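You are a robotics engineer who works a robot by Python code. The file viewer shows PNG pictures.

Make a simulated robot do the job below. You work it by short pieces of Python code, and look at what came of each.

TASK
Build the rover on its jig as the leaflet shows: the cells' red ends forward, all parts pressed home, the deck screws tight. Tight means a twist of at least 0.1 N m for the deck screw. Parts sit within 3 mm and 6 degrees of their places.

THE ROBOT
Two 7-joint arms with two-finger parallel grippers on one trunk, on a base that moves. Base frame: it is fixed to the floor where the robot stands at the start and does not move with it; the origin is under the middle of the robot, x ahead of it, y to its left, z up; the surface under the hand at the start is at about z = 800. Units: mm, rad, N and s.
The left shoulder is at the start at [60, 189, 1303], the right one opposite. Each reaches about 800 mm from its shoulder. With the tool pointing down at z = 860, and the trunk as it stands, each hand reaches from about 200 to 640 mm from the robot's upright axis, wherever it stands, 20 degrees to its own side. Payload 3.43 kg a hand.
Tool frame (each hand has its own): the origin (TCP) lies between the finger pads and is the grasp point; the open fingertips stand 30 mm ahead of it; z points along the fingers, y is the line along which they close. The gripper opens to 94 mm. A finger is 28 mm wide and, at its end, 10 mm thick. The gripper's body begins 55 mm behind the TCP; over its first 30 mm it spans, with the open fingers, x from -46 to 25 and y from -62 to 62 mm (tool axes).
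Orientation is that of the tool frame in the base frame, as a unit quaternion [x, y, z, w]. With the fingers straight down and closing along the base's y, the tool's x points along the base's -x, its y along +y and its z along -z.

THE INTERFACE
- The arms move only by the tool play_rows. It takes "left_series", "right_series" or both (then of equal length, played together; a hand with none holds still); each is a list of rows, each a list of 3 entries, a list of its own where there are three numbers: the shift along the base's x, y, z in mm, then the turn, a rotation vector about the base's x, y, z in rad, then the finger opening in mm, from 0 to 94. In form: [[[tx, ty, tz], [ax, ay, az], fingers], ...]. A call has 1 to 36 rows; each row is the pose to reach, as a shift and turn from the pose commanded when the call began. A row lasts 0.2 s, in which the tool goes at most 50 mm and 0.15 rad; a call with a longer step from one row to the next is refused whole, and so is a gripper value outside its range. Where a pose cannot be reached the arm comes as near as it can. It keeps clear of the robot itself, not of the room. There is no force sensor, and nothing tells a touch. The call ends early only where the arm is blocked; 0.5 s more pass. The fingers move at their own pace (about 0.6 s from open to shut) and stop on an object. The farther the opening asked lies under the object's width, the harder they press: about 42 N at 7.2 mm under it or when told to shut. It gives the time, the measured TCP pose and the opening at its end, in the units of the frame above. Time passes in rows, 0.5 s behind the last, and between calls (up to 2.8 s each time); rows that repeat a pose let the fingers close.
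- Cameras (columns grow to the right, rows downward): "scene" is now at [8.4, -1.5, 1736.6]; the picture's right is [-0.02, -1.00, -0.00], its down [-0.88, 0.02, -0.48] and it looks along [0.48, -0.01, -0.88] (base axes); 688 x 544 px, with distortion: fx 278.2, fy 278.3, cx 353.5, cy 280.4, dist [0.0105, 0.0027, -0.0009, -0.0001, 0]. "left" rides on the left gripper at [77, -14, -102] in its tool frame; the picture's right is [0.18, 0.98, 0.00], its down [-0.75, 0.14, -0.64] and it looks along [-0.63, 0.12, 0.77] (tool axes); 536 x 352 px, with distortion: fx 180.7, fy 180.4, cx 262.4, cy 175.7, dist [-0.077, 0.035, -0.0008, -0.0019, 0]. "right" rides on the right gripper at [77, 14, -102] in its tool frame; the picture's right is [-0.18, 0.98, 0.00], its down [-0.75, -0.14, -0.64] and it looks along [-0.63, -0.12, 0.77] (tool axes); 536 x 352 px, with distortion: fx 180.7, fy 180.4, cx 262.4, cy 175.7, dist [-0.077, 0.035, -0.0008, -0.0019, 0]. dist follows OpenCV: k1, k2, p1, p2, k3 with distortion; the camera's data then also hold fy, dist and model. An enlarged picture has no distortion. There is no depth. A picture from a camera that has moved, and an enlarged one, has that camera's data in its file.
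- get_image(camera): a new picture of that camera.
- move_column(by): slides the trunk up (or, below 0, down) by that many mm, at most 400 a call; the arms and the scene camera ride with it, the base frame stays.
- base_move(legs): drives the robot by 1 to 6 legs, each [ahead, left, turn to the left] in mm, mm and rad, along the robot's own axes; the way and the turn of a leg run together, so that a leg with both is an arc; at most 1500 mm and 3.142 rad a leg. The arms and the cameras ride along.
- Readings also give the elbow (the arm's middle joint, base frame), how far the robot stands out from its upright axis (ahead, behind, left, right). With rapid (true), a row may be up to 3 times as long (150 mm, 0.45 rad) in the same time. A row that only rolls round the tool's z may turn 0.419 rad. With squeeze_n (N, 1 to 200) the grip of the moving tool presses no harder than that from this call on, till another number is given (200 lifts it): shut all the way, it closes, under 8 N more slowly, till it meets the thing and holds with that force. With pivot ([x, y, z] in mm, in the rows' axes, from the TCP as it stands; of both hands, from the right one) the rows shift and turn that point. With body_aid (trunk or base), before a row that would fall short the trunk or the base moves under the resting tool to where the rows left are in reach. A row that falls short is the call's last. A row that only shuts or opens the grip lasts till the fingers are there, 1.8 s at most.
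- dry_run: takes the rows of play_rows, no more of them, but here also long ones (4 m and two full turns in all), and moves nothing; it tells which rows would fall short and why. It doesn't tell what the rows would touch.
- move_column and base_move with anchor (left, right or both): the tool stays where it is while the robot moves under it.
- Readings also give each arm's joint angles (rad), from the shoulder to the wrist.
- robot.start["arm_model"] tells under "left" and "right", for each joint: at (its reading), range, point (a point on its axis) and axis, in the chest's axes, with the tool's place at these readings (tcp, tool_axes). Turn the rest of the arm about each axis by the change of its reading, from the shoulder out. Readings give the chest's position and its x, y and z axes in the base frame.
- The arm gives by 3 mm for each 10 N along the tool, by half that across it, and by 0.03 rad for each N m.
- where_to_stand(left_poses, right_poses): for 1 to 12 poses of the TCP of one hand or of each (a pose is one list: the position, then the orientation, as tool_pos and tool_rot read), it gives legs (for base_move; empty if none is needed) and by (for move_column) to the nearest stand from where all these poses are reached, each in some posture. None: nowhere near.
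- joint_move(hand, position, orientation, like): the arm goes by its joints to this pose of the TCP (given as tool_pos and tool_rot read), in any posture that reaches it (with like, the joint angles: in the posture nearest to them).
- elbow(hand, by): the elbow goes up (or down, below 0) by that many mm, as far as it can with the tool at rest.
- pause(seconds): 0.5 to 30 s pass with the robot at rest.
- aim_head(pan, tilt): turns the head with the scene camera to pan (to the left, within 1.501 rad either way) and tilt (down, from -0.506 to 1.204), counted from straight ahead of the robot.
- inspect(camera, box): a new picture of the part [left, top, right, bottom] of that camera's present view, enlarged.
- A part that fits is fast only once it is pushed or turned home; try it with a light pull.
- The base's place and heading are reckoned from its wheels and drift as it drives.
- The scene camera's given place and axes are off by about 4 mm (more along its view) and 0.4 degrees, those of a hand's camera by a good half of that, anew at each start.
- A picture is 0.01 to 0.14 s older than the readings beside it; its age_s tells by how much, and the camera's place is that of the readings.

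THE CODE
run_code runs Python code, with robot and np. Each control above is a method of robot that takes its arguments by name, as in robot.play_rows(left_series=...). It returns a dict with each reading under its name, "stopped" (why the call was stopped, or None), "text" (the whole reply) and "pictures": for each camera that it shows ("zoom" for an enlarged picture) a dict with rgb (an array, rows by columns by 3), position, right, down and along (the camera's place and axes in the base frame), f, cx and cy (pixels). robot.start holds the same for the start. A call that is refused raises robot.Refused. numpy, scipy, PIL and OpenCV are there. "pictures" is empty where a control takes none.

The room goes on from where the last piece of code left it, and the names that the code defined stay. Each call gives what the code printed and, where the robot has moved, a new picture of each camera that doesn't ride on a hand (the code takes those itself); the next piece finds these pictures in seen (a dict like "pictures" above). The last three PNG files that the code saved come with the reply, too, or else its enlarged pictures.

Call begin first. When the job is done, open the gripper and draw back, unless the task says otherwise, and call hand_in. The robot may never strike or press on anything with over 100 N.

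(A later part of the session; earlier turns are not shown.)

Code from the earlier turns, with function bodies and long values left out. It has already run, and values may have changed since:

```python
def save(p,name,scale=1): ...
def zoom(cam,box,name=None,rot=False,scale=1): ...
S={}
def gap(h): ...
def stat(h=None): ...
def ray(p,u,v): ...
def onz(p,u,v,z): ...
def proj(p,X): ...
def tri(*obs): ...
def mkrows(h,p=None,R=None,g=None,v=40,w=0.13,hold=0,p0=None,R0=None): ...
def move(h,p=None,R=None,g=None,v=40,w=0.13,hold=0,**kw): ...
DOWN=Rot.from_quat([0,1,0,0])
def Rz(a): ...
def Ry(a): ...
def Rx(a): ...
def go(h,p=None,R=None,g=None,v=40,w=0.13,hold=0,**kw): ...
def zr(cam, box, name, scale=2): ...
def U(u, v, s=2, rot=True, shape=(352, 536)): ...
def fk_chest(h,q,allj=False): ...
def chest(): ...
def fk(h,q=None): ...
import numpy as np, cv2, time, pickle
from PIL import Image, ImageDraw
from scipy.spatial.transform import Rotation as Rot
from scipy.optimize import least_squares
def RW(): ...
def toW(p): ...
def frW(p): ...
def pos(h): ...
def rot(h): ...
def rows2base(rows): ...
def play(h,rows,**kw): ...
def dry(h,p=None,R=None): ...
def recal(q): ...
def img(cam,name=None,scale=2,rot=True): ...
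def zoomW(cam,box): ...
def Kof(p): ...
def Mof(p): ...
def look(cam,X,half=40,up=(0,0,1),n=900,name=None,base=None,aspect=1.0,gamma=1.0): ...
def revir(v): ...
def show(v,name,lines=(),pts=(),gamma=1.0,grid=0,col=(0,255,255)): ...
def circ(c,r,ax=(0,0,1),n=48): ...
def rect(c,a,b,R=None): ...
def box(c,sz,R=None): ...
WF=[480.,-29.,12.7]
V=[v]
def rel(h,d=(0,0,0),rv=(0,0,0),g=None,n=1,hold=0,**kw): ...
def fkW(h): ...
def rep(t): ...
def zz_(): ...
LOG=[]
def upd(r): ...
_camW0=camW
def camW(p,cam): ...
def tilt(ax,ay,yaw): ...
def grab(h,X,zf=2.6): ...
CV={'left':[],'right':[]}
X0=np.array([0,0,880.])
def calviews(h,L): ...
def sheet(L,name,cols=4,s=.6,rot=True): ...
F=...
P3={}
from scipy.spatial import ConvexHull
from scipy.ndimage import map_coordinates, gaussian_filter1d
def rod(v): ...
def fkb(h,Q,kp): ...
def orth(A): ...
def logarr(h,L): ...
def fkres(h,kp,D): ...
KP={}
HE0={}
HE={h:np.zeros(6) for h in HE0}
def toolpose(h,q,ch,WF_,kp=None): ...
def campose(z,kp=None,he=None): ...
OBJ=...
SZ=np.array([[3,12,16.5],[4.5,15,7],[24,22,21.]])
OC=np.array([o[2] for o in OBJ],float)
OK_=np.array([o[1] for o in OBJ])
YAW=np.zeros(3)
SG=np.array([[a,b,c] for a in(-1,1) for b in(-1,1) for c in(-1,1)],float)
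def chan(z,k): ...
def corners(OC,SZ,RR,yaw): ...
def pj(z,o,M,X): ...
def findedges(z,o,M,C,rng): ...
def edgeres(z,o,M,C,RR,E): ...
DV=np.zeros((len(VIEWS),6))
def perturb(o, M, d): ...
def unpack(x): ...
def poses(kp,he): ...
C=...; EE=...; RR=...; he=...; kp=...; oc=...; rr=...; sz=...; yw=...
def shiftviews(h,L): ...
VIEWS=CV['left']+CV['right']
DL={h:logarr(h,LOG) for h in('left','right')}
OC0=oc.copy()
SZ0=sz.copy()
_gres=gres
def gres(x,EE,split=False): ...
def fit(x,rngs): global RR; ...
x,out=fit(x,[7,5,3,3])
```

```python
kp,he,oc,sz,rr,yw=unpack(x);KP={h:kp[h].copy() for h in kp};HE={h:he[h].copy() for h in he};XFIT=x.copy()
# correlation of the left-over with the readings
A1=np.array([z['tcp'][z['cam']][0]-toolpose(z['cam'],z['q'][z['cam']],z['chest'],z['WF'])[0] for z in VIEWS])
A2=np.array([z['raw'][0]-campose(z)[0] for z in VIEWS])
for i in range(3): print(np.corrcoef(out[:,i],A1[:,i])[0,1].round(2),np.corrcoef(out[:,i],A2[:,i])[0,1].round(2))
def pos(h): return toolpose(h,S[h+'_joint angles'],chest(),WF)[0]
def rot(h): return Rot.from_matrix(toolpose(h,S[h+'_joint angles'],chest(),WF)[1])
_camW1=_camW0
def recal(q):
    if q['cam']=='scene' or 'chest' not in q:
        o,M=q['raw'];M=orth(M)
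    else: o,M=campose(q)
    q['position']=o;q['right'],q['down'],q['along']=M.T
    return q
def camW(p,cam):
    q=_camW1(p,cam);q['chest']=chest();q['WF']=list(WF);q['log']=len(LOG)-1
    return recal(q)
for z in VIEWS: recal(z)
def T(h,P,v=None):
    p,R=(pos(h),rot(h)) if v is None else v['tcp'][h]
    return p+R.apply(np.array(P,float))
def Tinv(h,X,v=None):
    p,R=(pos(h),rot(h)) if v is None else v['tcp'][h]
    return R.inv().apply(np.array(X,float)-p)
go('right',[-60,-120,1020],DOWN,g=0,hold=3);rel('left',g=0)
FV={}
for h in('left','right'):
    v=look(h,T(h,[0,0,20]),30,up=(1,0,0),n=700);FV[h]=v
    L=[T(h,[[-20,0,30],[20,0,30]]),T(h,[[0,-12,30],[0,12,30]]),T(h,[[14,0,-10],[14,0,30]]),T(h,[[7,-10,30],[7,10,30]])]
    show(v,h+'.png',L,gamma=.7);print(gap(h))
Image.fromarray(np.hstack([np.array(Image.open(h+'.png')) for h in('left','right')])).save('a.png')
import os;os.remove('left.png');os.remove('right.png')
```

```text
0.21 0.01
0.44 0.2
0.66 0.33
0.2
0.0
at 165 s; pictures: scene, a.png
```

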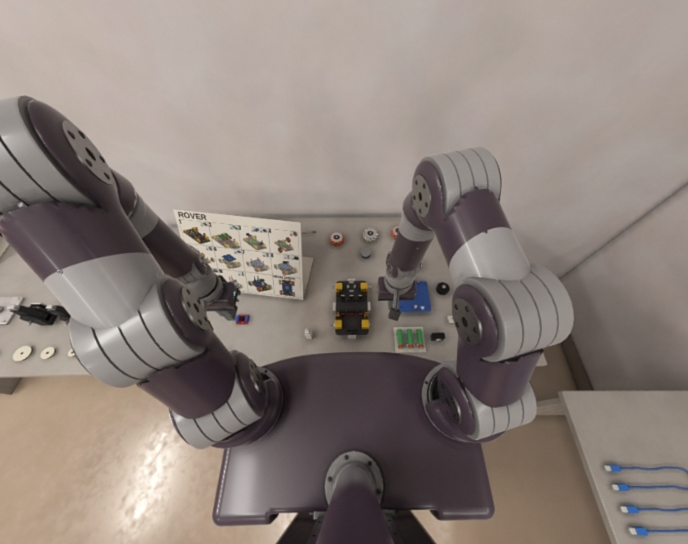

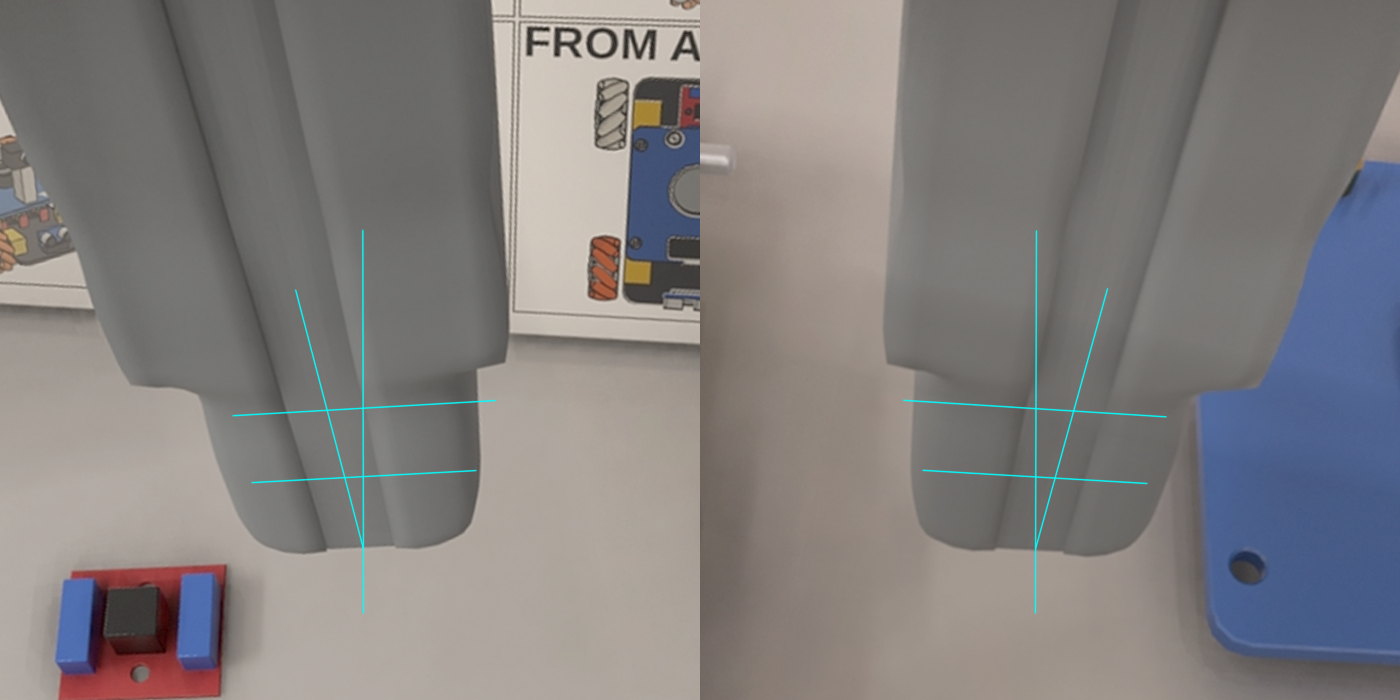

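```python
o=frW([7.5,-3.18,0]);WF=[o[0],o[1],12.47];print(WF)
keep=[0,1,2,5,6,7,8];OK_=np.array([0,0,0,2,2,2,2]);SZ=sz.copy();RR=rr.copy()
OC=np.array([[-35.15,30.95,849.35],[-35.15,0,849.35],[-35.15,-30.95,849.35],[71.25,45.5,851.4],[71.25,-45.5,851.4],[-71.25,45.5,851.4],[-71.25,-45.5,851.4]])
CC=corners(OC,SZ,RR,np.zeros(3))
X0=np.array([0,0,860.])
def lockview(z,rngs=(4,2,1.2),st=1.5,sr=1.5,use=None,quiet=False):
    "fit the view's pose to the chassis edges; ranges in mm"
    o,M=z['position'].copy(),Mof(z);d=np.zeros(6);k=z['f']/np.linalg.norm(o-X0);zz=z
    if k>2.6:
        s_=2.4/k;zz=dict(z);zz['rgb']=cv2.resize(z['rgb'],None,fx=s_,fy=s_,interpolation=cv2.INTER_AREA)
        zz['f']=z['f']*s_;zz['cx']=(z['cx']+.5)*s_-.5;zz['cy']=(z['cy']+.5)*s_-.5;k=2.4
    def pp(d): return o+d[:3],rod(d[3:]*1e-3)@M
    for rg in rngs:
        E=findedges(zz,*pp(d),CC,max(2,round(rg*k)))
        if use is not None: E=E[np.isin(E[:,0],use)]
        s=least_squares(lambda d:np.r_[edgeres(zz,*pp(d),CC,RR,E),d[:3]/st,d[3:]/sr],d,loss='soft_l1',f_scale=.4);d=s.x
    z['position'],M2=pp(d);z['right'],z['down'],z['along']=M2.T
    # the equivalent shift at the chassis
    sh=d[:3]+np.cross(d[3:]*1e-3,X0-o);z['lock']=d
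    if not quiet: print('lock',len(E),d.round(2),'shift at chassis',sh.round(2),'res',np.median(abs(s.fun)).round(2))
    return d
V[0]['chest']=(np.array([93.5,-117.7,1315.3]),chest()[1])
for v in V: v['WF']=list(WF);revir(v);lockview(v)
for z in VIEWS: z['WF']=list(WF);recal(z);lockview(z,quiet=True)
for k,(a,b) in F.items():
    P3[k],e=tri((V[0],*a),(V[1],*b));print(k,P3[k].round(1),e[0].round(2))
v=look('left',[0,0,0],30,base=None) if 0 else None
```

```text
[np.float64(488.01562000943596), np.float64(-30.45335331710154), 12.47]
lock 225 [ 0.24 -0.81 -0.94  0.43 -2.78  0.53] shift at chassis [ 0.99 -0.66 -0.77] res 0.28
lock 259 [-0.03 -1.73  0.15  4.8  -0.92 -1.77] shift at chassis [-0.15 -0.77 -0.68] res 0.16
hRL [ 45.3  48.9 881.2] 0.14
hRR [ 45.3 -49.  881.3] 0.23
hFL [-45.2  48.8 880.9] 0.09
hFR [-45.  -49.3 880.6] 0.08
rL [-35.   30.7 856.6] 0.21
rM [-35.   0. 857.] 0.17
rR [-35.1 -31.1 856.9] 0.07
sL [ 35.3  31.  856.4] 0.04
sM [ 35.1   0.1 856.8] 0.02
sR [ 35.3 -31.2 856.4] 0.01
pL [ 76.   11.8 858.6] 0.12
pR [ 76.1 -12.1 858.9] 0.1
wB [ 94.5  -0.2 847.5] 0.06
wF [ 58.1  -0.  847.8] 0.06
mRL [ 71.4  45.4 861.5] 0.13
mRR [ 70.8 -44.9 863.2] 0.46
mFL [-70.9  45.  861. ] 0.21
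mFR [-71.1 -46.2 860.8] 0.19
aRL [ 69.9  72.9 854.5] 0.31
aFL [-71.1  73.1 853.5] 0.2
aRR [ 71.8 -74.1 850.8] 0.2
aFR [-71.1 -74.1 850.3] 0.02
stopL [  0.   61.6 841.2] 0.05
stopR [ -0.2 -61.8 842.5] 0.22
plate_postFL [-45.5  44.8 820.7] 3.85
at 165 s; pictures: none, as the robot has not moved
```

```python
for a,b in [((373,433),(448,692)),((470,434),(466,589)),((510,435),(474,548)),((606,437),(490,458)),((645,438),(497,423)),((741,439),(510,346)),((367,626),(707,706)),((467,626),(711,602)),((508,627),(714,560)),((607,628),(718,469)),((423,445),(462,665)),((418,631),(708,675))]:
    X,e=tri((V[0],*a),(V[1],*b));print(X.round(1),e[0].round(2))
go('right',[-70,-205,950],DOWN,g=94,hold=2)
vc1=look('right',[-110,-205,815],60,up=(1,0,0),n=900,name='a.png')
go('right',[-110,-215,930],tilt(0,0,90),hold=2)
vc2=look('right',[-110,-205,815],60,n=900,name='b.png');stat('right')
```

```text
[ 21.8  41.8 852.4] 0.12
[ 22.1  20.  852.1] 0.16
[ 22.   11.  852.4] 0.16
[ 22.  -10.9 852.4] 0.09
[ 21.8 -19.8 852.7] 0.1
[ 22.3 -42.1 852. ] 0.12
[-22.1  41.7 852.6] 0.05
[-21.8  20.  852.2] 0.09
[-22.   11.  852.8] 0.07
[-21.9 -10.8 852.8] 0.02
[ 21.8  30.9 844.1] 0.06
[-22.   31.  845.5] 0.05
right [-109.293 -216.866  929.208] z [-0.001  0.005 -1.   ] y [-1.     0.006  0.001] gap 93.6 q [ 0.122  0.323  1.4    1.426 -0.747 -0.009 -0.934]
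at 170 s; pictures: scene, a.png, b.png
```

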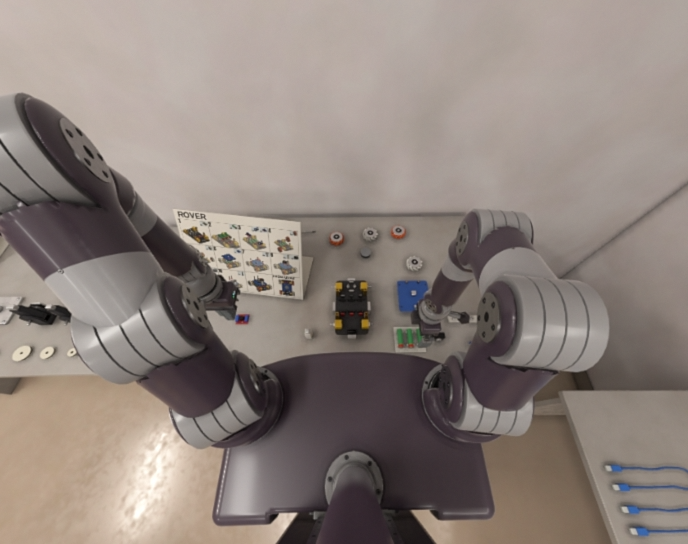

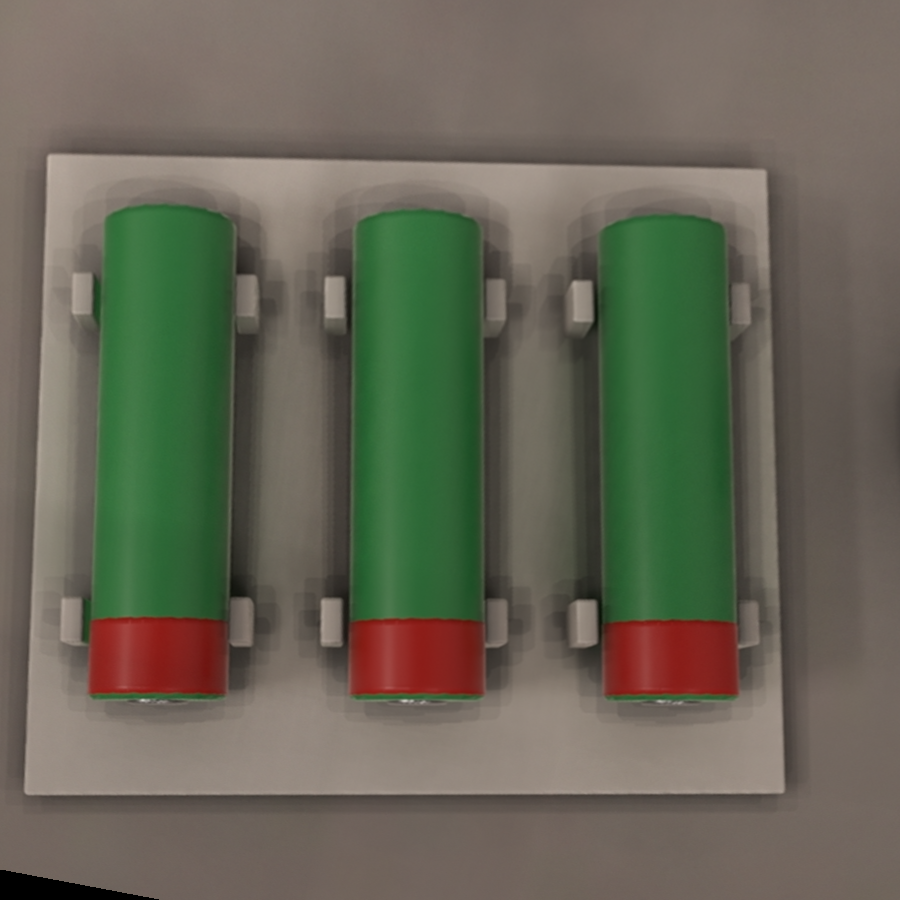

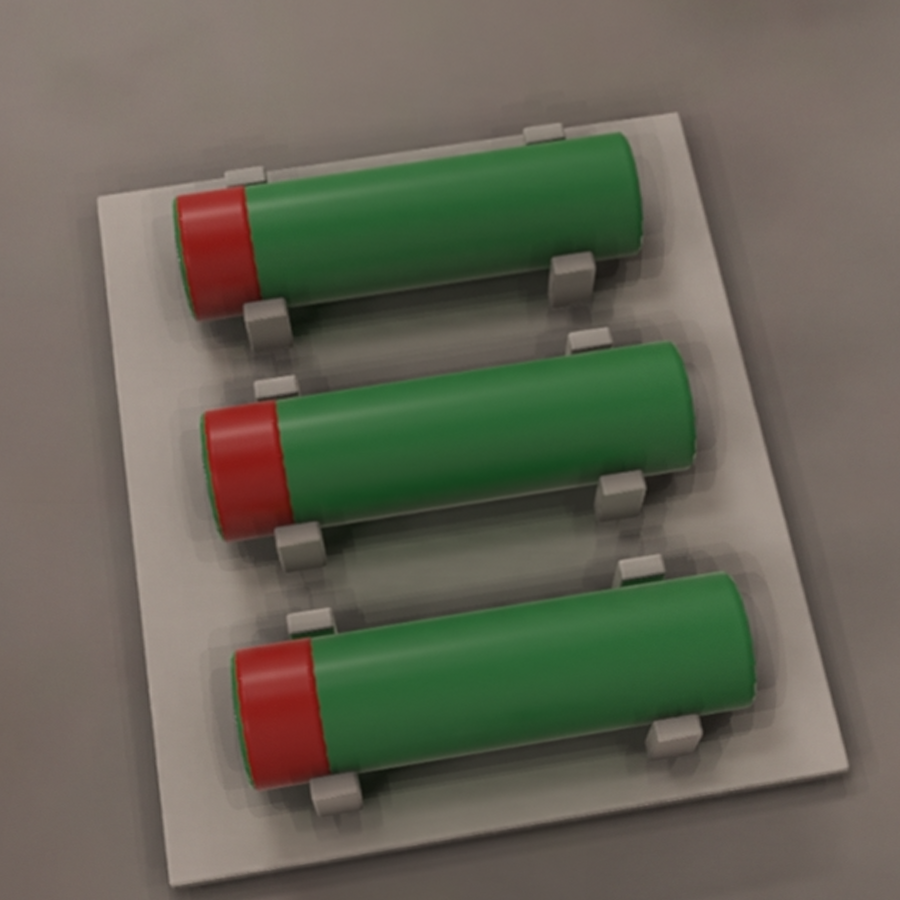

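```python
def tris(v1,v2,L):
    out=[]
    for a,b in L:
        X,e=tri((v1,*a),(v2,*b));print(X.round(2),e[0].round(2));out.append(X)
    return np.array(out)
tris(vc1,vc2,[((49,155),(677,113)),((766,170),(847,766)),((785,793),(171,882)),((25,794),(98,198))])
PP=tris(vc1,vc2,[((82,293),(544,130)),((246,295),(573,261)),((71,620),(245,175)),((242,620),(266,308)),((334,297),(589,337)),((496,300),(622,481)),((331,621),(276,386)),((497,620),(299,532)),((582,301),(641,566)),((742,303),(677,727)),((586,623),(310,618)),((750,623),(334,784))])
print(PP.reshape(3,4,3).mean(1))
def cyl(c,r,L,ax,v):
    c=np.array(c,float);ax=np.array(ax,float);ax/=np.linalg.norm(ax);a,b=c-ax*L/2,c+ax*L/2
    d=v['position']-c;d-=ax*(d@ax);D=np.linalg.norm(d);d/=D;n=np.cross(ax,d);s=min(r/D,1)
    e=[r*(d*s+k*n*np.sqrt(1-s*s)) for k in(1,-1)]
    return [circ(a,r,ax),circ(b,r,ax)]+[np.array([a+q,b+q]) for q in e]
def fitcyl(views,c,r,L,ax,ch,rngs=(2,1,.6),fixL=False,fixr=False,sa=.05):
    "fit a cylinder's outline; ch maps rgb to a channel that is high on the object"
    ax=np.array(ax,float);ax/=np.linalg.norm(ax);e1=np.cross(ax,[0,0,1] if abs(ax[2])<.8 else [1,0,0]);e1/=np.linalg.norm(e1);e2=np.cross(ax,e1)
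    def hull(v,x):
        a=ax+x[5]*e1+x[6]*e2;a/=np.linalg.norm(a)
        P=np.vstack([circ(x[:3]+a*x[4]/2*k,x[3],a,72)[:-1] for k in(1,-1)]);uv=pj(v,v['position'],Mof(v),P)[0]
        return uv[ConvexHull(uv).vertices]
    def sd(H,P):
        t=np.roll(H,-1,0)-H;t/=np.linalg.norm(t,axis=1)[:,None];n=np.stack([t[:,1],-t[:,0]],1)
        return (P@n.T-(H*n).sum(1)).max(1)
    x=np.r_[c,r,L,0,0];x0=x.copy()
    for rg in rngs:
        EE=[]
        for v in views:
            k=v['f']/np.linalg.norm(v['position']-x[:3]);I=cv2.GaussianBlur(ch(v['rgb'].astype(np.float32)),(0,0),1.2);H=hull(v,x)
            Hc=np.vstack([H,H[:1]]);cs=np.r_[0,np.cumsum(np.linalg.norm(np.diff(Hc,axis=0),axis=1))];E=[]
            for s_ in np.linspace(0,cs[-1],160,endpoint=False):
                i=np.searchsorted(cs,s_,'right')-1;t=(Hc[i+1]-Hc[i])/(cs[i+1]-cs[i]);p=Hc[i]+t*(s_-cs[i]);n=np.array([t[1],-t[0]])
                ss=np.arange(-rg*k-1,rg*k+1,.25);pts=p+ss[:,None]*n
                if pts.min()<1 or pts[:,0].max()>I.shape[1]-2 or pts[:,1].max()>I.shape[0]-2: continue
                g=-np.gradient(gaussian_filter1d(map_coordinates(I,pts.T[::-1],order=1),2,mode='nearest'))*4;m=g.argmax()
                if g[m]>1.5 and 2<m<len(g)-3: E.append(pts[m])
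            EE.append((np.array(E),k))
        def f(x): return np.r_[np.concatenate([sd(hull(v,x),E)/k for v,(E,k) in zip(views,EE)]),(x[:3]-x0[:3])*.02,(x[3]-r)*(10 if fixr else .02),(x[4]-L)*(10 if fixL else .02),x[5:]*.1/sa]
        s=least_squares(f,x,loss='cauchy',f_scale=.15,x_scale=[1,1,1,1,1,.03,.03]);x=s.x
    a=ax+x[5]*e1+x[6]*e2;a/=np.linalg.norm(a)
    print('cyl',x[:3].round(2),'r %.2f L %.2f'%(x[3],x[4]),'ax',a,'res %.2f'%np.median(abs(s.fun)),[len(E) for E,k in EE]);return x[:3],x[3],x[4],a
sat=lambda a:a.max(2)-a.min(2)
CELL=[fitcyl([vc1,vc2],[c[0],c[1],812],9.1,65,[1,0,0],sat) for c in PP.reshape(3,4,3).mean(1)]
show(vc2,'a.png',sum([cyl(*c,vc2) for c in CELL],[]))
```

```text
[ -64.78 -148.37  799.15] 0.45
[ -65.18 -252.67  800.46] 0.31
[-155.03 -252.66  800.69] 0.49
[-155.03 -148.25  798.99] 0.46
[ -87.82 -155.23  810.6 ] 0.52
[ -87.78 -177.38  810.44] 0.41
[-132.15 -155.16  810.24] 0.46
[-132.01 -177.62  810.73] 0.53
[ -87.81 -189.4   810.  ] 0.34
[ -87.9  -211.7   810.49] 0.4
[-132.13 -189.42  809.84] 0.43
[-131.93 -211.62  810.56] 0.44
[ -87.74 -223.77  809.81] 0.33
[ -87.92 -246.07  810.79] 0.28
[-132.2  -223.67  810.31] 0.5
[-132.19 -245.95  810.84] 0.44
[[-109.94  -166.35   810.504]
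 [-109.94  -200.538  810.22 ]
 [-110.01  -234.866  810.439]]
cyl [-109.45 -166.73  808.95] r 8.92 L 64.45 ax [ 1.     0.003 -0.011] res 0.06 [160, 141]
cyl [-109.5  -200.99  808.93] r 8.94 L 64.44 ax [ 1.     0.001 -0.01 ] res 0.05 [160, 137]
cyl [-109.54 -235.29  809.1 ] r 8.94 L 64.40 ax [ 1.   -0.   -0.01] res 0.04 [160, 160]
at 170 s; pictures: a.png
```

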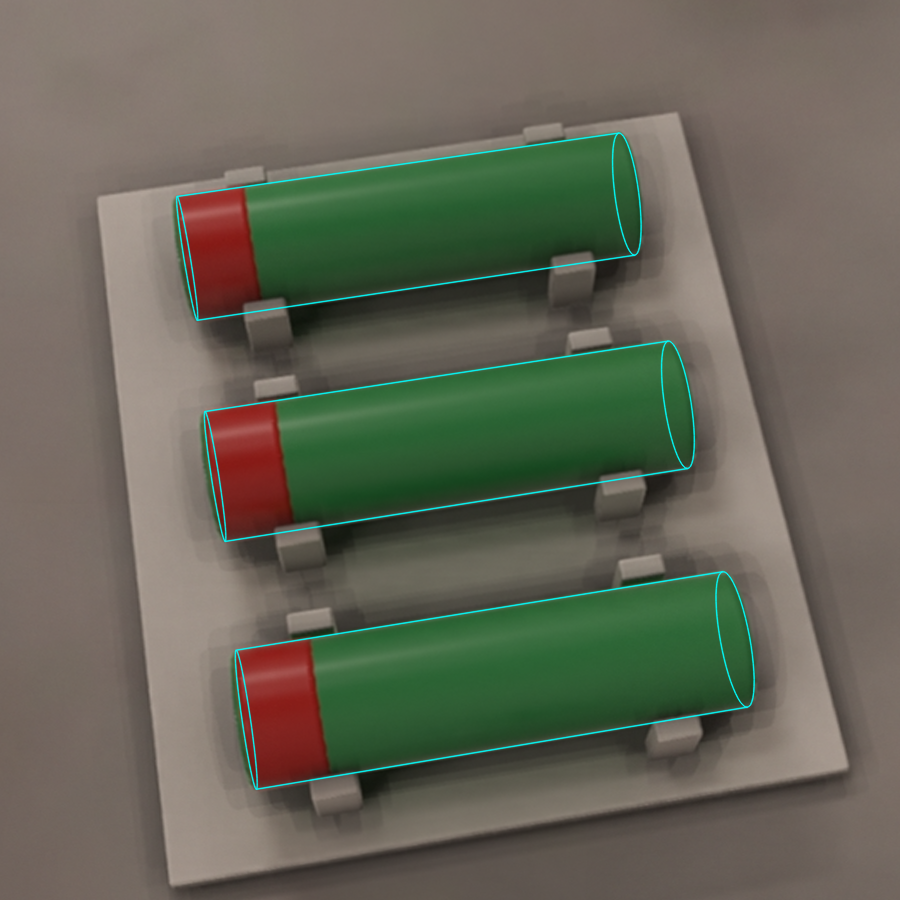

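```python
def servo(h,P,R=None,tol=.35,n=6,g=None,rtol=.003,quiet=False,axes=(1,1,1),**kw):
    P=np.array(P,float);R=rot(h) if R is None else R;axes=np.array(axes,float)
    for i in range(n):
        d=(P-pos(h))*axes;rv=(R*rot(h).inv()).as_rotvec()
        if np.abs(d).max()<tol and np.linalg.norm(rv)<rtol: break
        if np.linalg.norm(d)>8 or np.linalg.norm(rv)>.05: go(h,pos(h)+d,R,g,hold=1,**kw)
        else: rel(h,d*.85,rv*.85,g,hold=1)
    if not quiet: print('servo',h,i,'err',(pos(h)-P).round(2),((rot(h)*R.inv()).as_rotvec()*1e3).round(1),'gap',gap(h),'q',np.array(S[h+'_joint angles']).round(2))
def fingers(h,g=None,v=None):
    g=gap(h) if g is None else g;L=[]
    for s in(1,-1): L.append(T(h,rect([0,s*(g/2+5),30],28,10),v))
    return L
go('right',[-110,-166.5,900],DOWN,g=24)
servo('right',[-110,-166.5,862],DOWN)
v=look('right',[-110,-166.5,815],45,up=(1,0,0),n=800)
show(v,'a.png',cyl([-109.8,-166.6,809.3],9,65,[1,0,0],v)+fingers('right')+[(a-[0,0,22],(255,255,0)) for a in fingers('right')])
```

```text
servo right 5 err [0.49 0.21 0.01] [-6.1  1.1  3. ] gap 23.7 q [-0.1   0.67  1.33  1.25  0.05 -0.11  0.05]
at 177 s; pictures: scene, a.png
```

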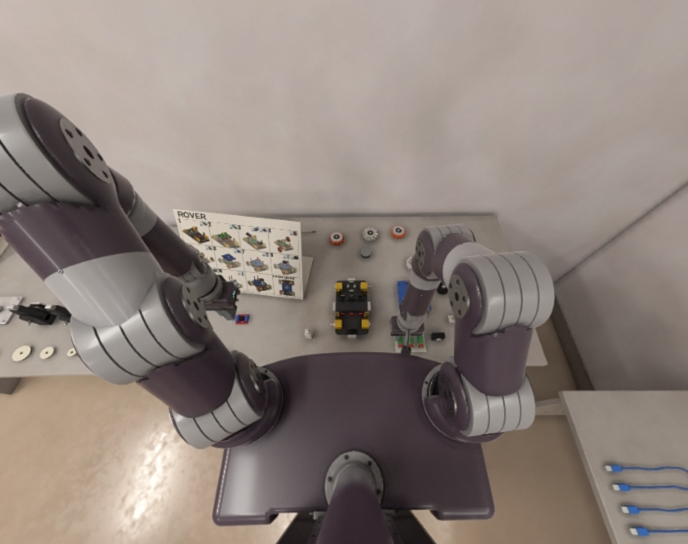

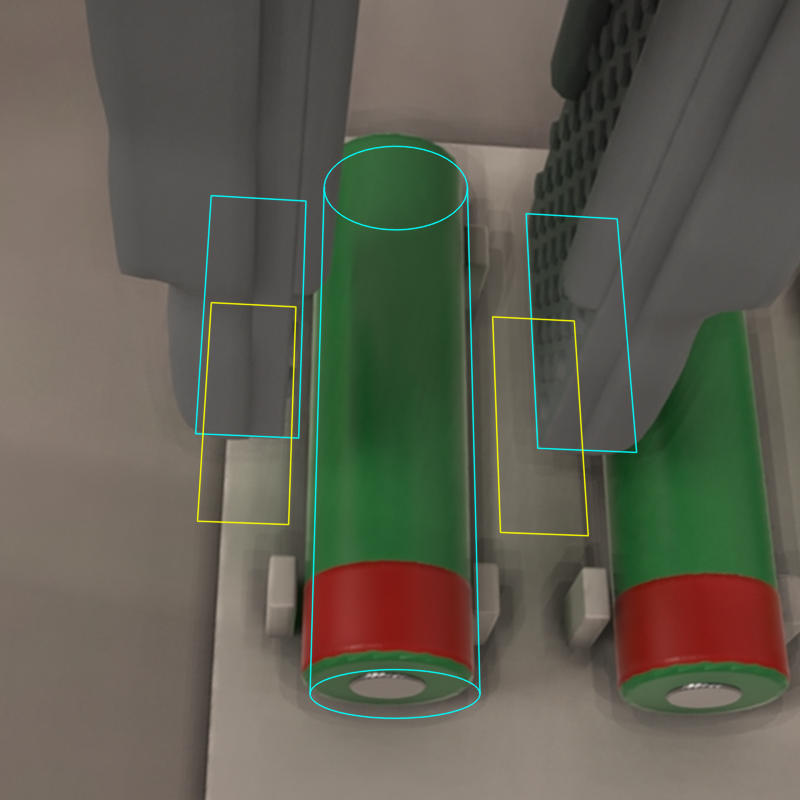

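```python
D=logarr('right',LOG[-14:]);a,b=fkres('right',KP['right'],D)
print(np.c_[RW().inv().apply(a),RW().inv().apply(b),D[1]].round(1))
for z in (vc1,vc2,v): print(z['position']-z['raw'][0], z['q']['right'])
tris(vc1,v,[((71,620),(281,589)),((242,620),(488,597)),((331,621),(593,602))])
tris(vc2,v,[((245,175),(281,589)),((266,308),(488,597)),((276,386),(593,602))])
vc3=v
```

```text
[[   0.2    1.2    0.3   -0.3   -2.3    0.7   94.8 -118.7 1315.9]
 [  -2.2   -0.2    0.2   -0.4    0.6   -1.    94.9 -118.7 1315.9]
 [  -1.4   -0.6    0.2   -1.7    2.4   -0.2   94.9 -119.1 1315.9]
 [  -0.4    0.7   -0.8    0.2    0.2   -0.8   94.7 -119.  1315.9]
 [  -0.5    0.5   -0.9    1.8   -0.2   -0.7   94.8 -119.2 1315.9]
 [  -1.4   -0.9   -0.1    0.1    2.5    0.8   94.9 -120.4 1313.5]
 [  -0.1   -0.4   -0.1   -0.4    1.5   -0.8   94.7 -120.5 1313.4]
 [   0.3    1.7   -0.4    0.4   -1.3    0.3   94.8 -118.7 1316.8]
 [   0.4    0.2   -0.7   -0.6   -1.3   -1.8   94.6 -118.8 1313.3]
 [  -0.7    0.7   -0.2   -0.7    2.5    0.2   94.4 -118.9 1313.3]
 [   0.5   -0.2    0.3   -0.4   -1.6    0.7   94.6 -119.1 1313.3]
 [   0.6    0.2    0.3   -0.7   -1.5    2.7   94.7 -118.9 1313.3]
 [   1.     1.8   -0.1    1.3    0.1   -0.3   94.7 -119.  1313.3]
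 [  -0.1    0.2   -0.1    1.8    0.3   -1.8   94.7 -118.9 1313.3]]
[-2.965  1.816 -0.316] [ 0.054  0.475  1.072  1.569  0.     0.031 -0.047]
[-1.725 -3.082 -1.012] [ 0.122  0.323  1.4    1.426 -0.747 -0.009 -0.934]
[-2.279  2.151  0.68 ] [-0.099  0.672  1.328  1.248  0.054 -0.106  0.049]
[-132.34 -154.78  811.96] 0.79
[-132.15 -177.16  811.34] 0.72
[-132.14 -188.91  810.86] 0.76
[-131.4  -154.35  809.55] 0.38
[-131.35 -176.92  809.85] 0.19
[-131.42 -188.86  809.28] 0.36
at 177 s; pictures: none, as the robot has not moved
```

```python
def settle(t=1.0):
    upd(robot.pause(seconds=t))
def cells_view(P,R):
    go('right',P,R);settle(1.5)
    return look('right',[-110,-190,812],55,up=(1,0,0),n=700)
p0=pos('right');settle();print(pos('right')-p0)
va=look('right',[-110,-166.5,815],45,up=(1,0,0),n=800)
go('right',[-110,-166.5,900],DOWN)
vb=cells_view([-40,-190,900],DOWN)
vd=cells_view([-110,-175,900],tilt(0,0,90))
ve=cells_view([-130,-190,900],DOWN)
for vs in([vb,vd],[vb,ve],[vd,ve],[va,vb],[vb,vd,ve,va]):
    fitcyl(vs,[-109.5,-166.5,810],9,64.6,[1,0,0],sat,rngs=(3,1.5,.6),fixL=True,fixr=True,sa=.005)
```

```text
[-0.915 -0.233 -0.441]
cyl [-109.19 -165.66  808.09] r 9.01 L 65.03 ax [ 1.    -0.001  0.004] res 0.03 [125, 118]
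cyl [-105.48 -165.35  794.45] r 9.54 L 64.60 ax [ 1.     0.004 -0.004] res 0.15 [139, 100]
cyl [-109.37 -166.23  809.31] r 8.99 L 64.60 ax [1. 0. 0.] res 0.04 [119, 79]
cyl [-110.24 -165.77  811.38] r 8.88 L 64.60 ax [ 0.999 -0.002 -0.034] res 0.03 [144, 113]
cyl [-109.1  -165.98  808.81] r 9.01 L 65.26 ax [ 1.     0.005 -0.008] res 0.12 [129, 118, 87, 143]
at 191 s; pictures: scene, 455_zoom.png, 456_zoom.png, 457_zoom.png
```

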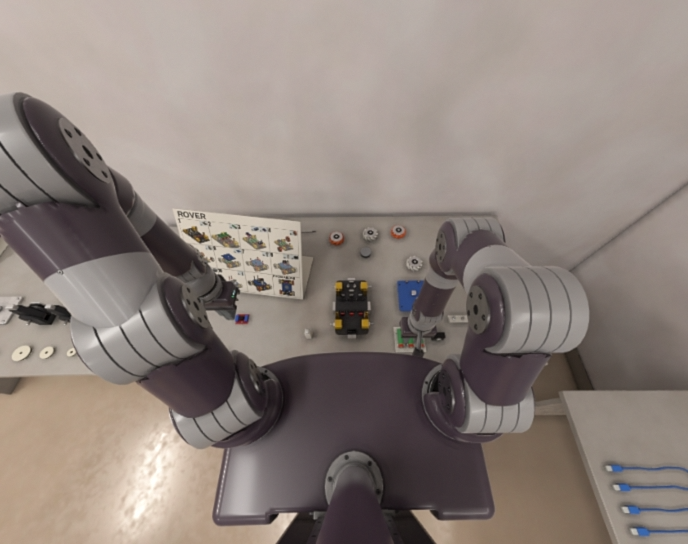

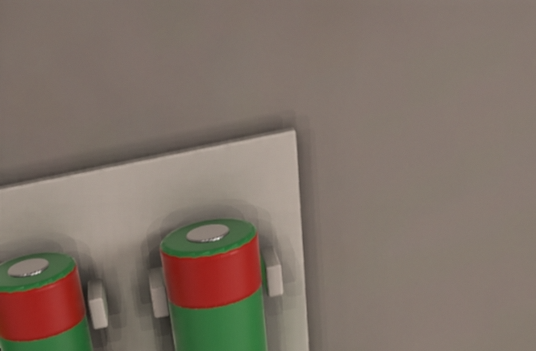

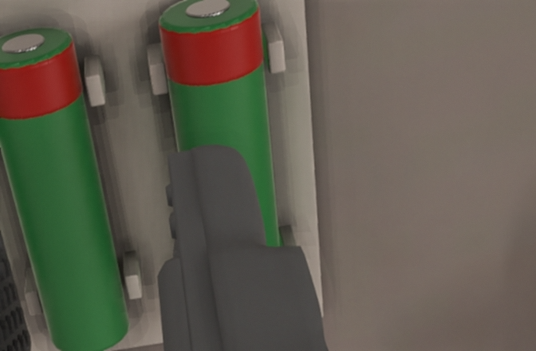

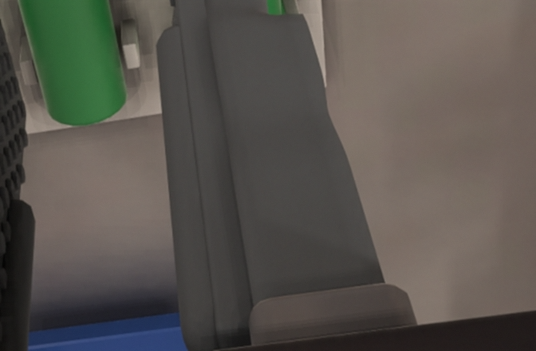

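```python
def servo(h,P,R=None,tol=.35,n=5,g=None,rtol=.004,quiet=False,axes=(1,1,1),**kw):
    P=np.array(P,float);R=rot(h) if R is None else R;axes=np.array(axes,float)
    for i in range(n):
        d=(P-pos(h))*axes;rv=(R*rot(h).inv()).as_rotvec()
        if np.abs(d).max()<tol and np.linalg.norm(rv)<rtol: break
        if np.linalg.norm(d)>8 or np.linalg.norm(rv)>.05: go(h,pos(h)+d,R,g,hold=6,**kw)
        else: rel(h,d*.85,rv*.85,g,hold=5)
    if not quiet: print('servo',h,i,'err',(pos(h)-P).round(2),((rot(h)*R.inv()).as_rotvec()*1e3).round(1),'gap',gap(h),'q',np.array(S[h+'_joint angles']).round(2))
def grip(h,g,sq=None):
    kw={} if sq is None else {'squeeze_n':sq}
    play(h,[[[0,0,0],[0,0,0],float(g)]]*3,**kw);print('grip',h,g,'->',gap(h))
c=np.array([-109.4,-166,809.])
servo('right',c+[0,0,50],DOWN,g=24)
servo('right',c+[0,0,25.5],DOWN,v=8,n=3)
v=look('right',c,45,up=(1,0,0),n=600,name='a.png')
grip('right',0,200);settle();pg=pos('right');print(pg)
v=look('right',c,45,up=(1,0,0),n=600);show(v,'b.png',cyl(c,9,65,[1,0,0],v))
```

```text
servo right 4 err [-0.26  0.3  -0.13] [6.3 2.5 2.3] gap 23.7 q [-0.09  0.66  1.37  1.2  -0.08 -0.09  0.18]
servo right 2 err [-0.39 -0.51 -0.83] [ 3.6  4.9 -1.5] gap 23.6 q [-0.09  0.76  1.39  1.07 -0.06 -0.08  0.16]
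grip right 0 -> 16.5
[-109.657 -166.126  833.696]
at 205 s; pictures: scene, a.png, b.png
```

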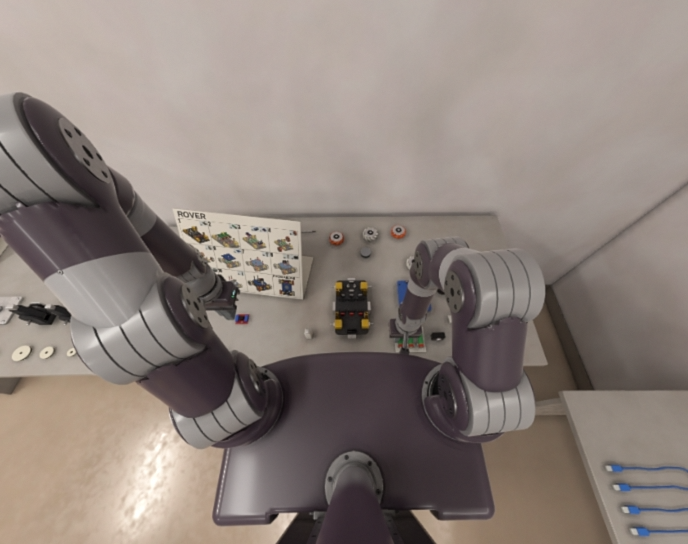

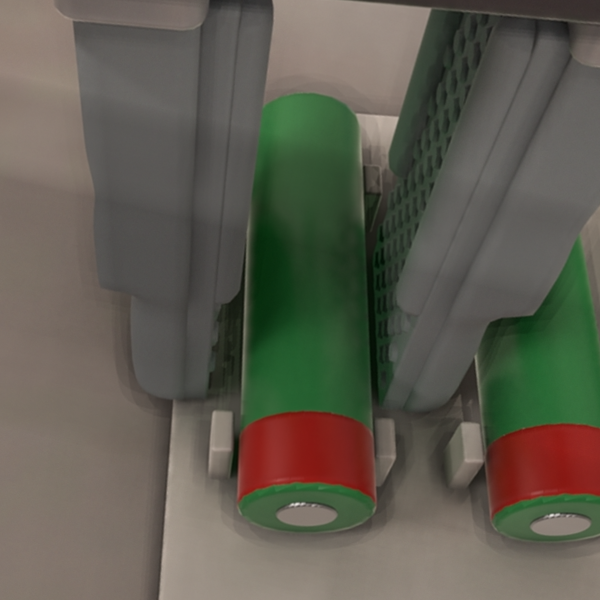

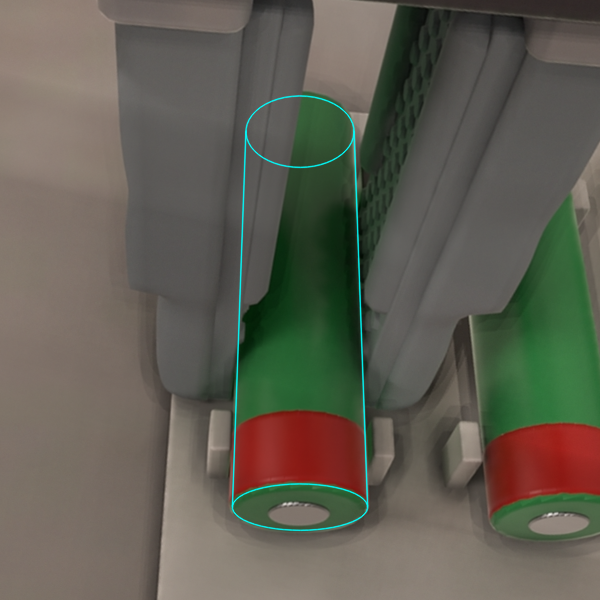

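```python
cellT=Tinv('right',c);print(cellT)
go('right',pos('right')+[0,0,30],DOWN,v=10)
go('right',[-100,-150,940],DOWN)
go('right',[0,0,940],DOWN)
OBS_L=([-10,150,905],tilt(-42,0,-90))
go('left',[-60,250,1000],tilt(0,0,-90),g=94)
print(dry('left',*OBS_L))
go('left',*OBS_L);stat('left')
servo('right',[0,0,25+853.5+18],DOWN)
def cellpose(h='right'): return T(h,cellT),rot(h).apply([-1,0,0])
v1=look('right',[0,0,860],60,up=(1,0,0),n=800);v2=look('left',[0,0,865],60,n=900,aspect=.6)
cc,ax=cellpose();print(cc)
ML=[l for y in(-31,0,31) for s in(1,-1) for l in box([s*35.15,y,849.3],[2.7,11.7,17])]+[rect([s*22,y+k*11,852.4],6,3) for y in(-31,0,31) for s in(1,-1) for k in(1,-1)]
show(v1,'a.png',cyl(cc,9,65,ax,v1)+[(l,(255,255,0)) for l in ML],gamma=.7);show(v2,'b.png',cyl(cc,9,65,ax,v2)+[(l,(255,255,0)) for l in ML],gamma=.7)
```

```text
[-0.396  0.082 24.695]
every row is in reach
left [-12.035 149.342 908.351] z [ 0.004 -0.669 -0.743] y [1.    0.004 0.001] gap 93.4 q [ 0.283  1.396 -0.042  1.813 -1.827 -0.726 -0.038]
servo right 4 err [ 0.27 -0.29  0.39] [ 0.9  3.4 -5.9] gap 16.5 q [-0.49  1.17  0.2   1.59  0.01  0.18  0.5 ]
[  0.586  -0.186 872.199]
at 221 s; pictures: scene, a.png, b.png
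```

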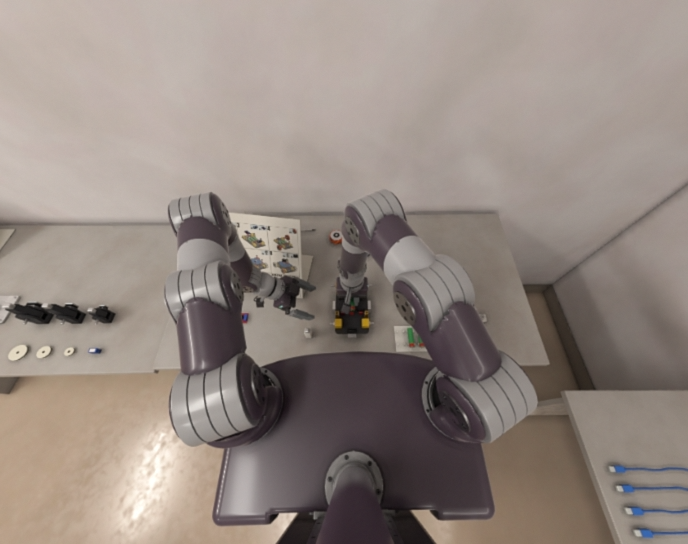

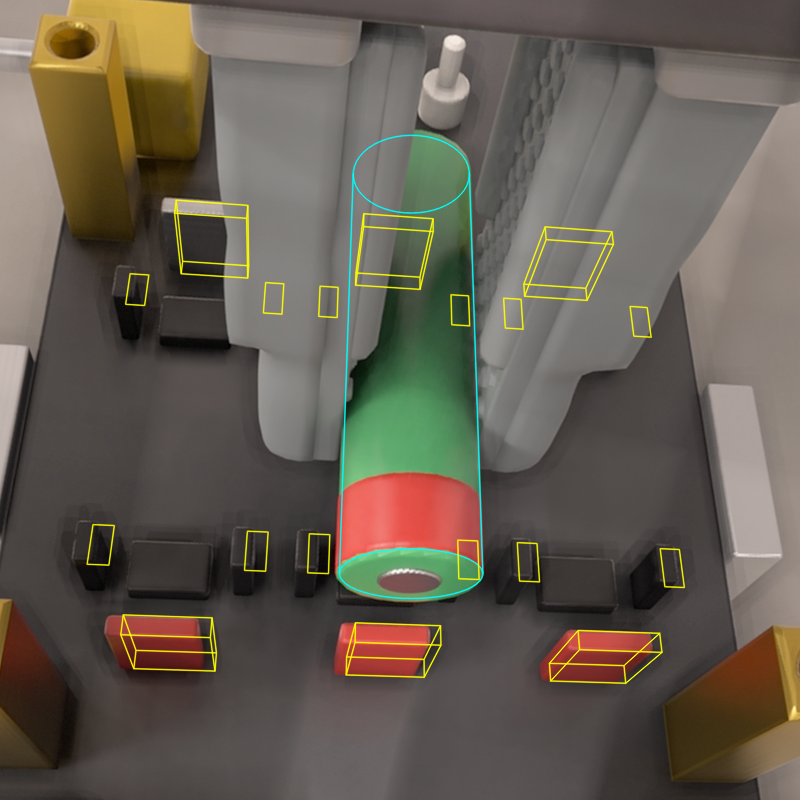

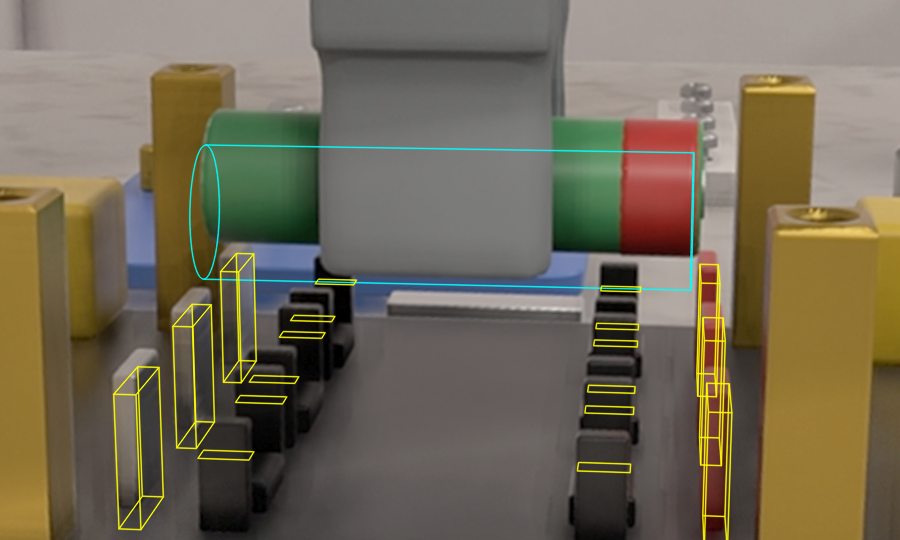

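```python
A=np.array([l['chest axes'][2][:2]+l['chest position']+l['robot x, y, heading'] for l in LOG]);print(np.c_[A[:,:2]*1e3,A[:,2:]][::8].round(2))
OFF={'left':np.zeros(3),'right':np.zeros(3)}
def pos(h): return toolpose(h,S[h+'_joint angles'],chest(),WF)[0]+OFF[h]
def recal(q):
    if q['cam']=='scene' or 'chest' not in q:
        o,M=q['raw'];M=orth(M)
    else:
        o,M=campose(q);o=o+q.get('off',0)
    q['position']=o;q['right'],q['down'],q['along']=M.T
    return q
def camW(p,cam):
    q=_camW1(p,cam);q['chest']=chest();q['WF']=list(WF);q['log']=len(LOG)-1
    if cam in OFF: q['off']=OFF[cam].copy()
    return recal(q)
def lock(h,at=None,X=None,zf=2.0,name=None,use=None,rngs=(4,2,1.2),apply=True):
    X=X0 if X is None else X
    z=grab(h,X,zf);o=z['position'].copy()
    d=lockview(z,rngs,use=use,quiet=True)
    at=X0 if at is None else np.array(at,float)
    sh=d[:3]+np.cross(d[3:]*1e-3,at-o)
    E=findedges(z,z['position'],Mof(z),CC,2);e=edgeres(z,z['position'],Mof(z),CC,RR,E)
    if apply: OFF[h]=OFF[h]+sh
    print('lock',h,'shift',sh.round(2),'rot',d[3:].round(1),'OFF',OFF[h].round(2),'n',np.bincount(E[:,0].astype(int),minlength=7),'res %.2f'%np.median(abs(e)))
    if name:
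        z2=dict(z);z2['rgb']=cv2.resize(z['rgb'],None,fx=2,fy=2,interpolation=cv2.INTER_CUBIC);z2['f']=z['f']*2;z2['cx']=z['cx']*2+.5;z2['cy']=z['cy']*2+.5
        show(z2,name,[l for c,k in zip(OC,OK_) for l in box(c,SZ[k]-RR[k]*.6)],gamma=.7)
    return z
settle()
z=lock('right',zf=1.8);z=lock('right',zf=1.8,name='a.png');z=lock('left',zf=3.5,name='b.png')
```

```text
[[   0.7     1.8    94.8  -118.6  1315.4    91.7  -124.      0.23]
 [   0.6     1.8    94.6  -118.5  1322.9    91.7  -124.      0.23]
 [   0.4     1.9    94.   -118.7  1325.5    91.7  -124.      0.23]
 [   1.8    -0.7    95.2  -121.5  1323.9    91.7  -124.      0.23]
 [   1.6    -1.     95.2  -121.9  1324.2    91.7  -124.      0.23]
 [   1.7    -0.8    94.8  -121.8  1324.     91.7  -124.      0.23]
 [   0.9     1.3    94.6  -118.7  1315.9    91.7  -124.      0.23]
 [   1.      1.     94.7  -119.   1315.9    91.7  -124.      0.23]
 [   1.1     0.7    94.7  -118.9  1313.3    91.7  -124.      0.23]
 [   1.      0.7    94.2  -119.5  1315.7    91.7  -124.      0.23]
 [   1.      0.7    93.8  -119.7  1313.     91.7  -124.      0.23]
 [   1.7     1.3    96.   -118.   1298.5    91.7  -124.      0.23]]
lock right shift [ 0.39 -1.65 -1.27] rot [ 0.1 -1.4 -0.2] OFF [ 0.39 -1.65 -1.27] n [14 15 16  7  0 22 47] res 0.23
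lock right shift [ 0.02 -0.01  0.03] rot [ 0.2 -1.9 -0.2] OFF [ 0.41 -1.66 -1.24] n [14 15 16  7  0 22 47] res 0.24
lock left shift [-0.09  0.62 -2.66] rot [3.5 3.3 1.1] OFF [-0.09  0.62 -2.66] n [17 14 12 20 23 22 26] res 0.27
at 222 s; pictures: scene, a.png, b.png
```

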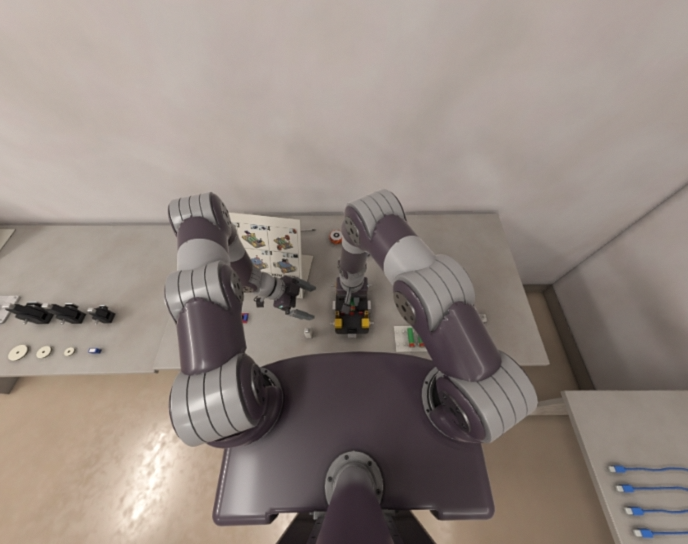

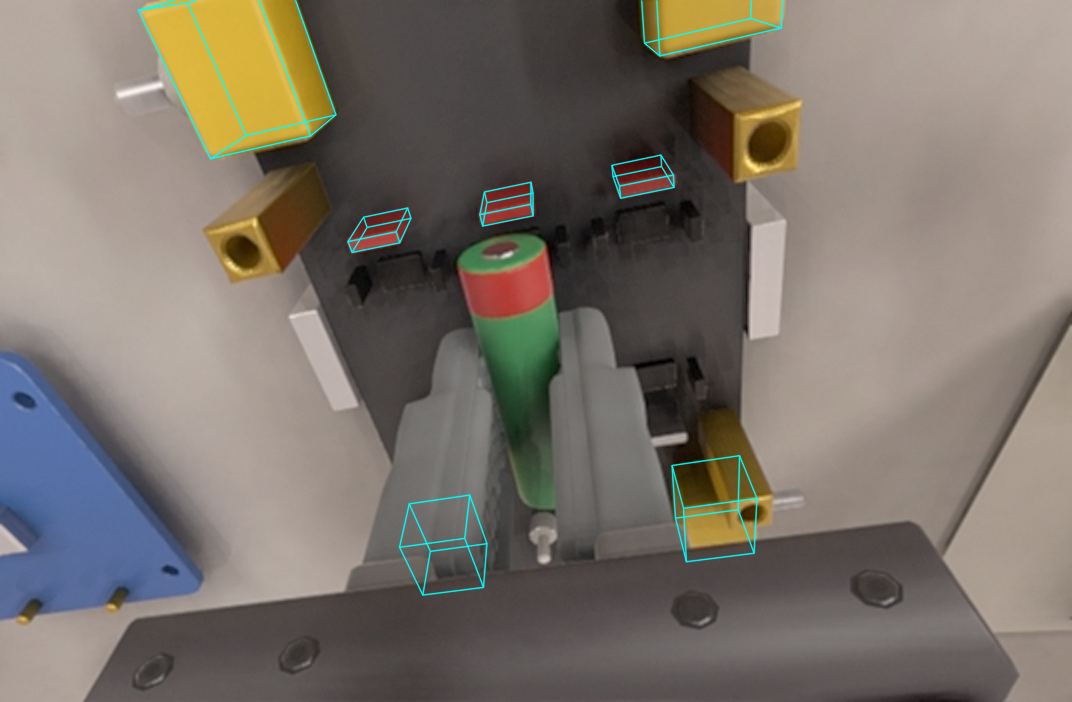

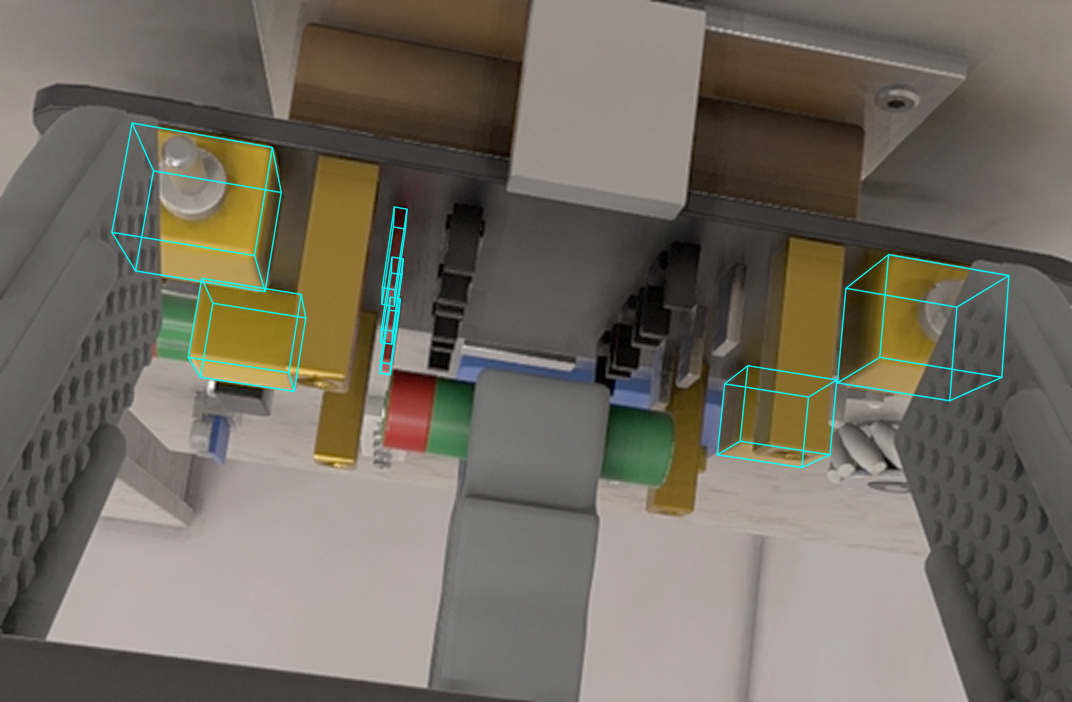

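```python
servo('right',[0.3,0,25+853.5+18],DOWN)
z=lock('right',zf=1.8);z=lock('left',zf=3.5)
def both(part=lambda v:[],X=(0,0,862),half=50,hs=('right','left'),model=None,ups=((1,0,0),(0,0,1)),asp=(1,.6),n=800,gamma=.7,fing='right'):
    out=[]
    for h,nm,up,a in zip(hs,'ab',ups,asp):
        v=look(h,X,half,up=up,n=n,aspect=a);out.append(v)
        show(v,nm+'.png',part(v)+[(l,(255,255,0)) for l in (ML if model is None else model)]+[(l,(255,0,255)) for l in (fingers(fing) if fing else [])],gamma=gamma)
    return out
cellL=lambda v:cyl(cellpose()[0],9,65,cellpose()[1],v)
v1,v2=both(cellL);print(cellpose())
```

```text
servo right 4 err [ 0.26  0.85 -0.52] [ 3.7  3.8 -2.6] gap 16.5 q [-0.5   1.17  0.2   1.58  0.02  0.18  0.49]
lock right shift [-0.3  -0.02  0.2 ] rot [ 0.2 -1.1 -1.9] OFF [ 0.11 -1.68 -1.04] n [15 14 16  4  0 23 47] res 0.23
lock left shift [-0.01 -0.11 -0.04] rot [2.9 3.2 1. ] OFF [-0.1   0.51 -2.7 ] n [16 14 13 20 23 21 26] res 0.30
(array([  0.558,   0.998, 871.484]), array([ 1.   , -0.003, -0.004]))
at 229 s; pictures: scene, a.png, b.png
```

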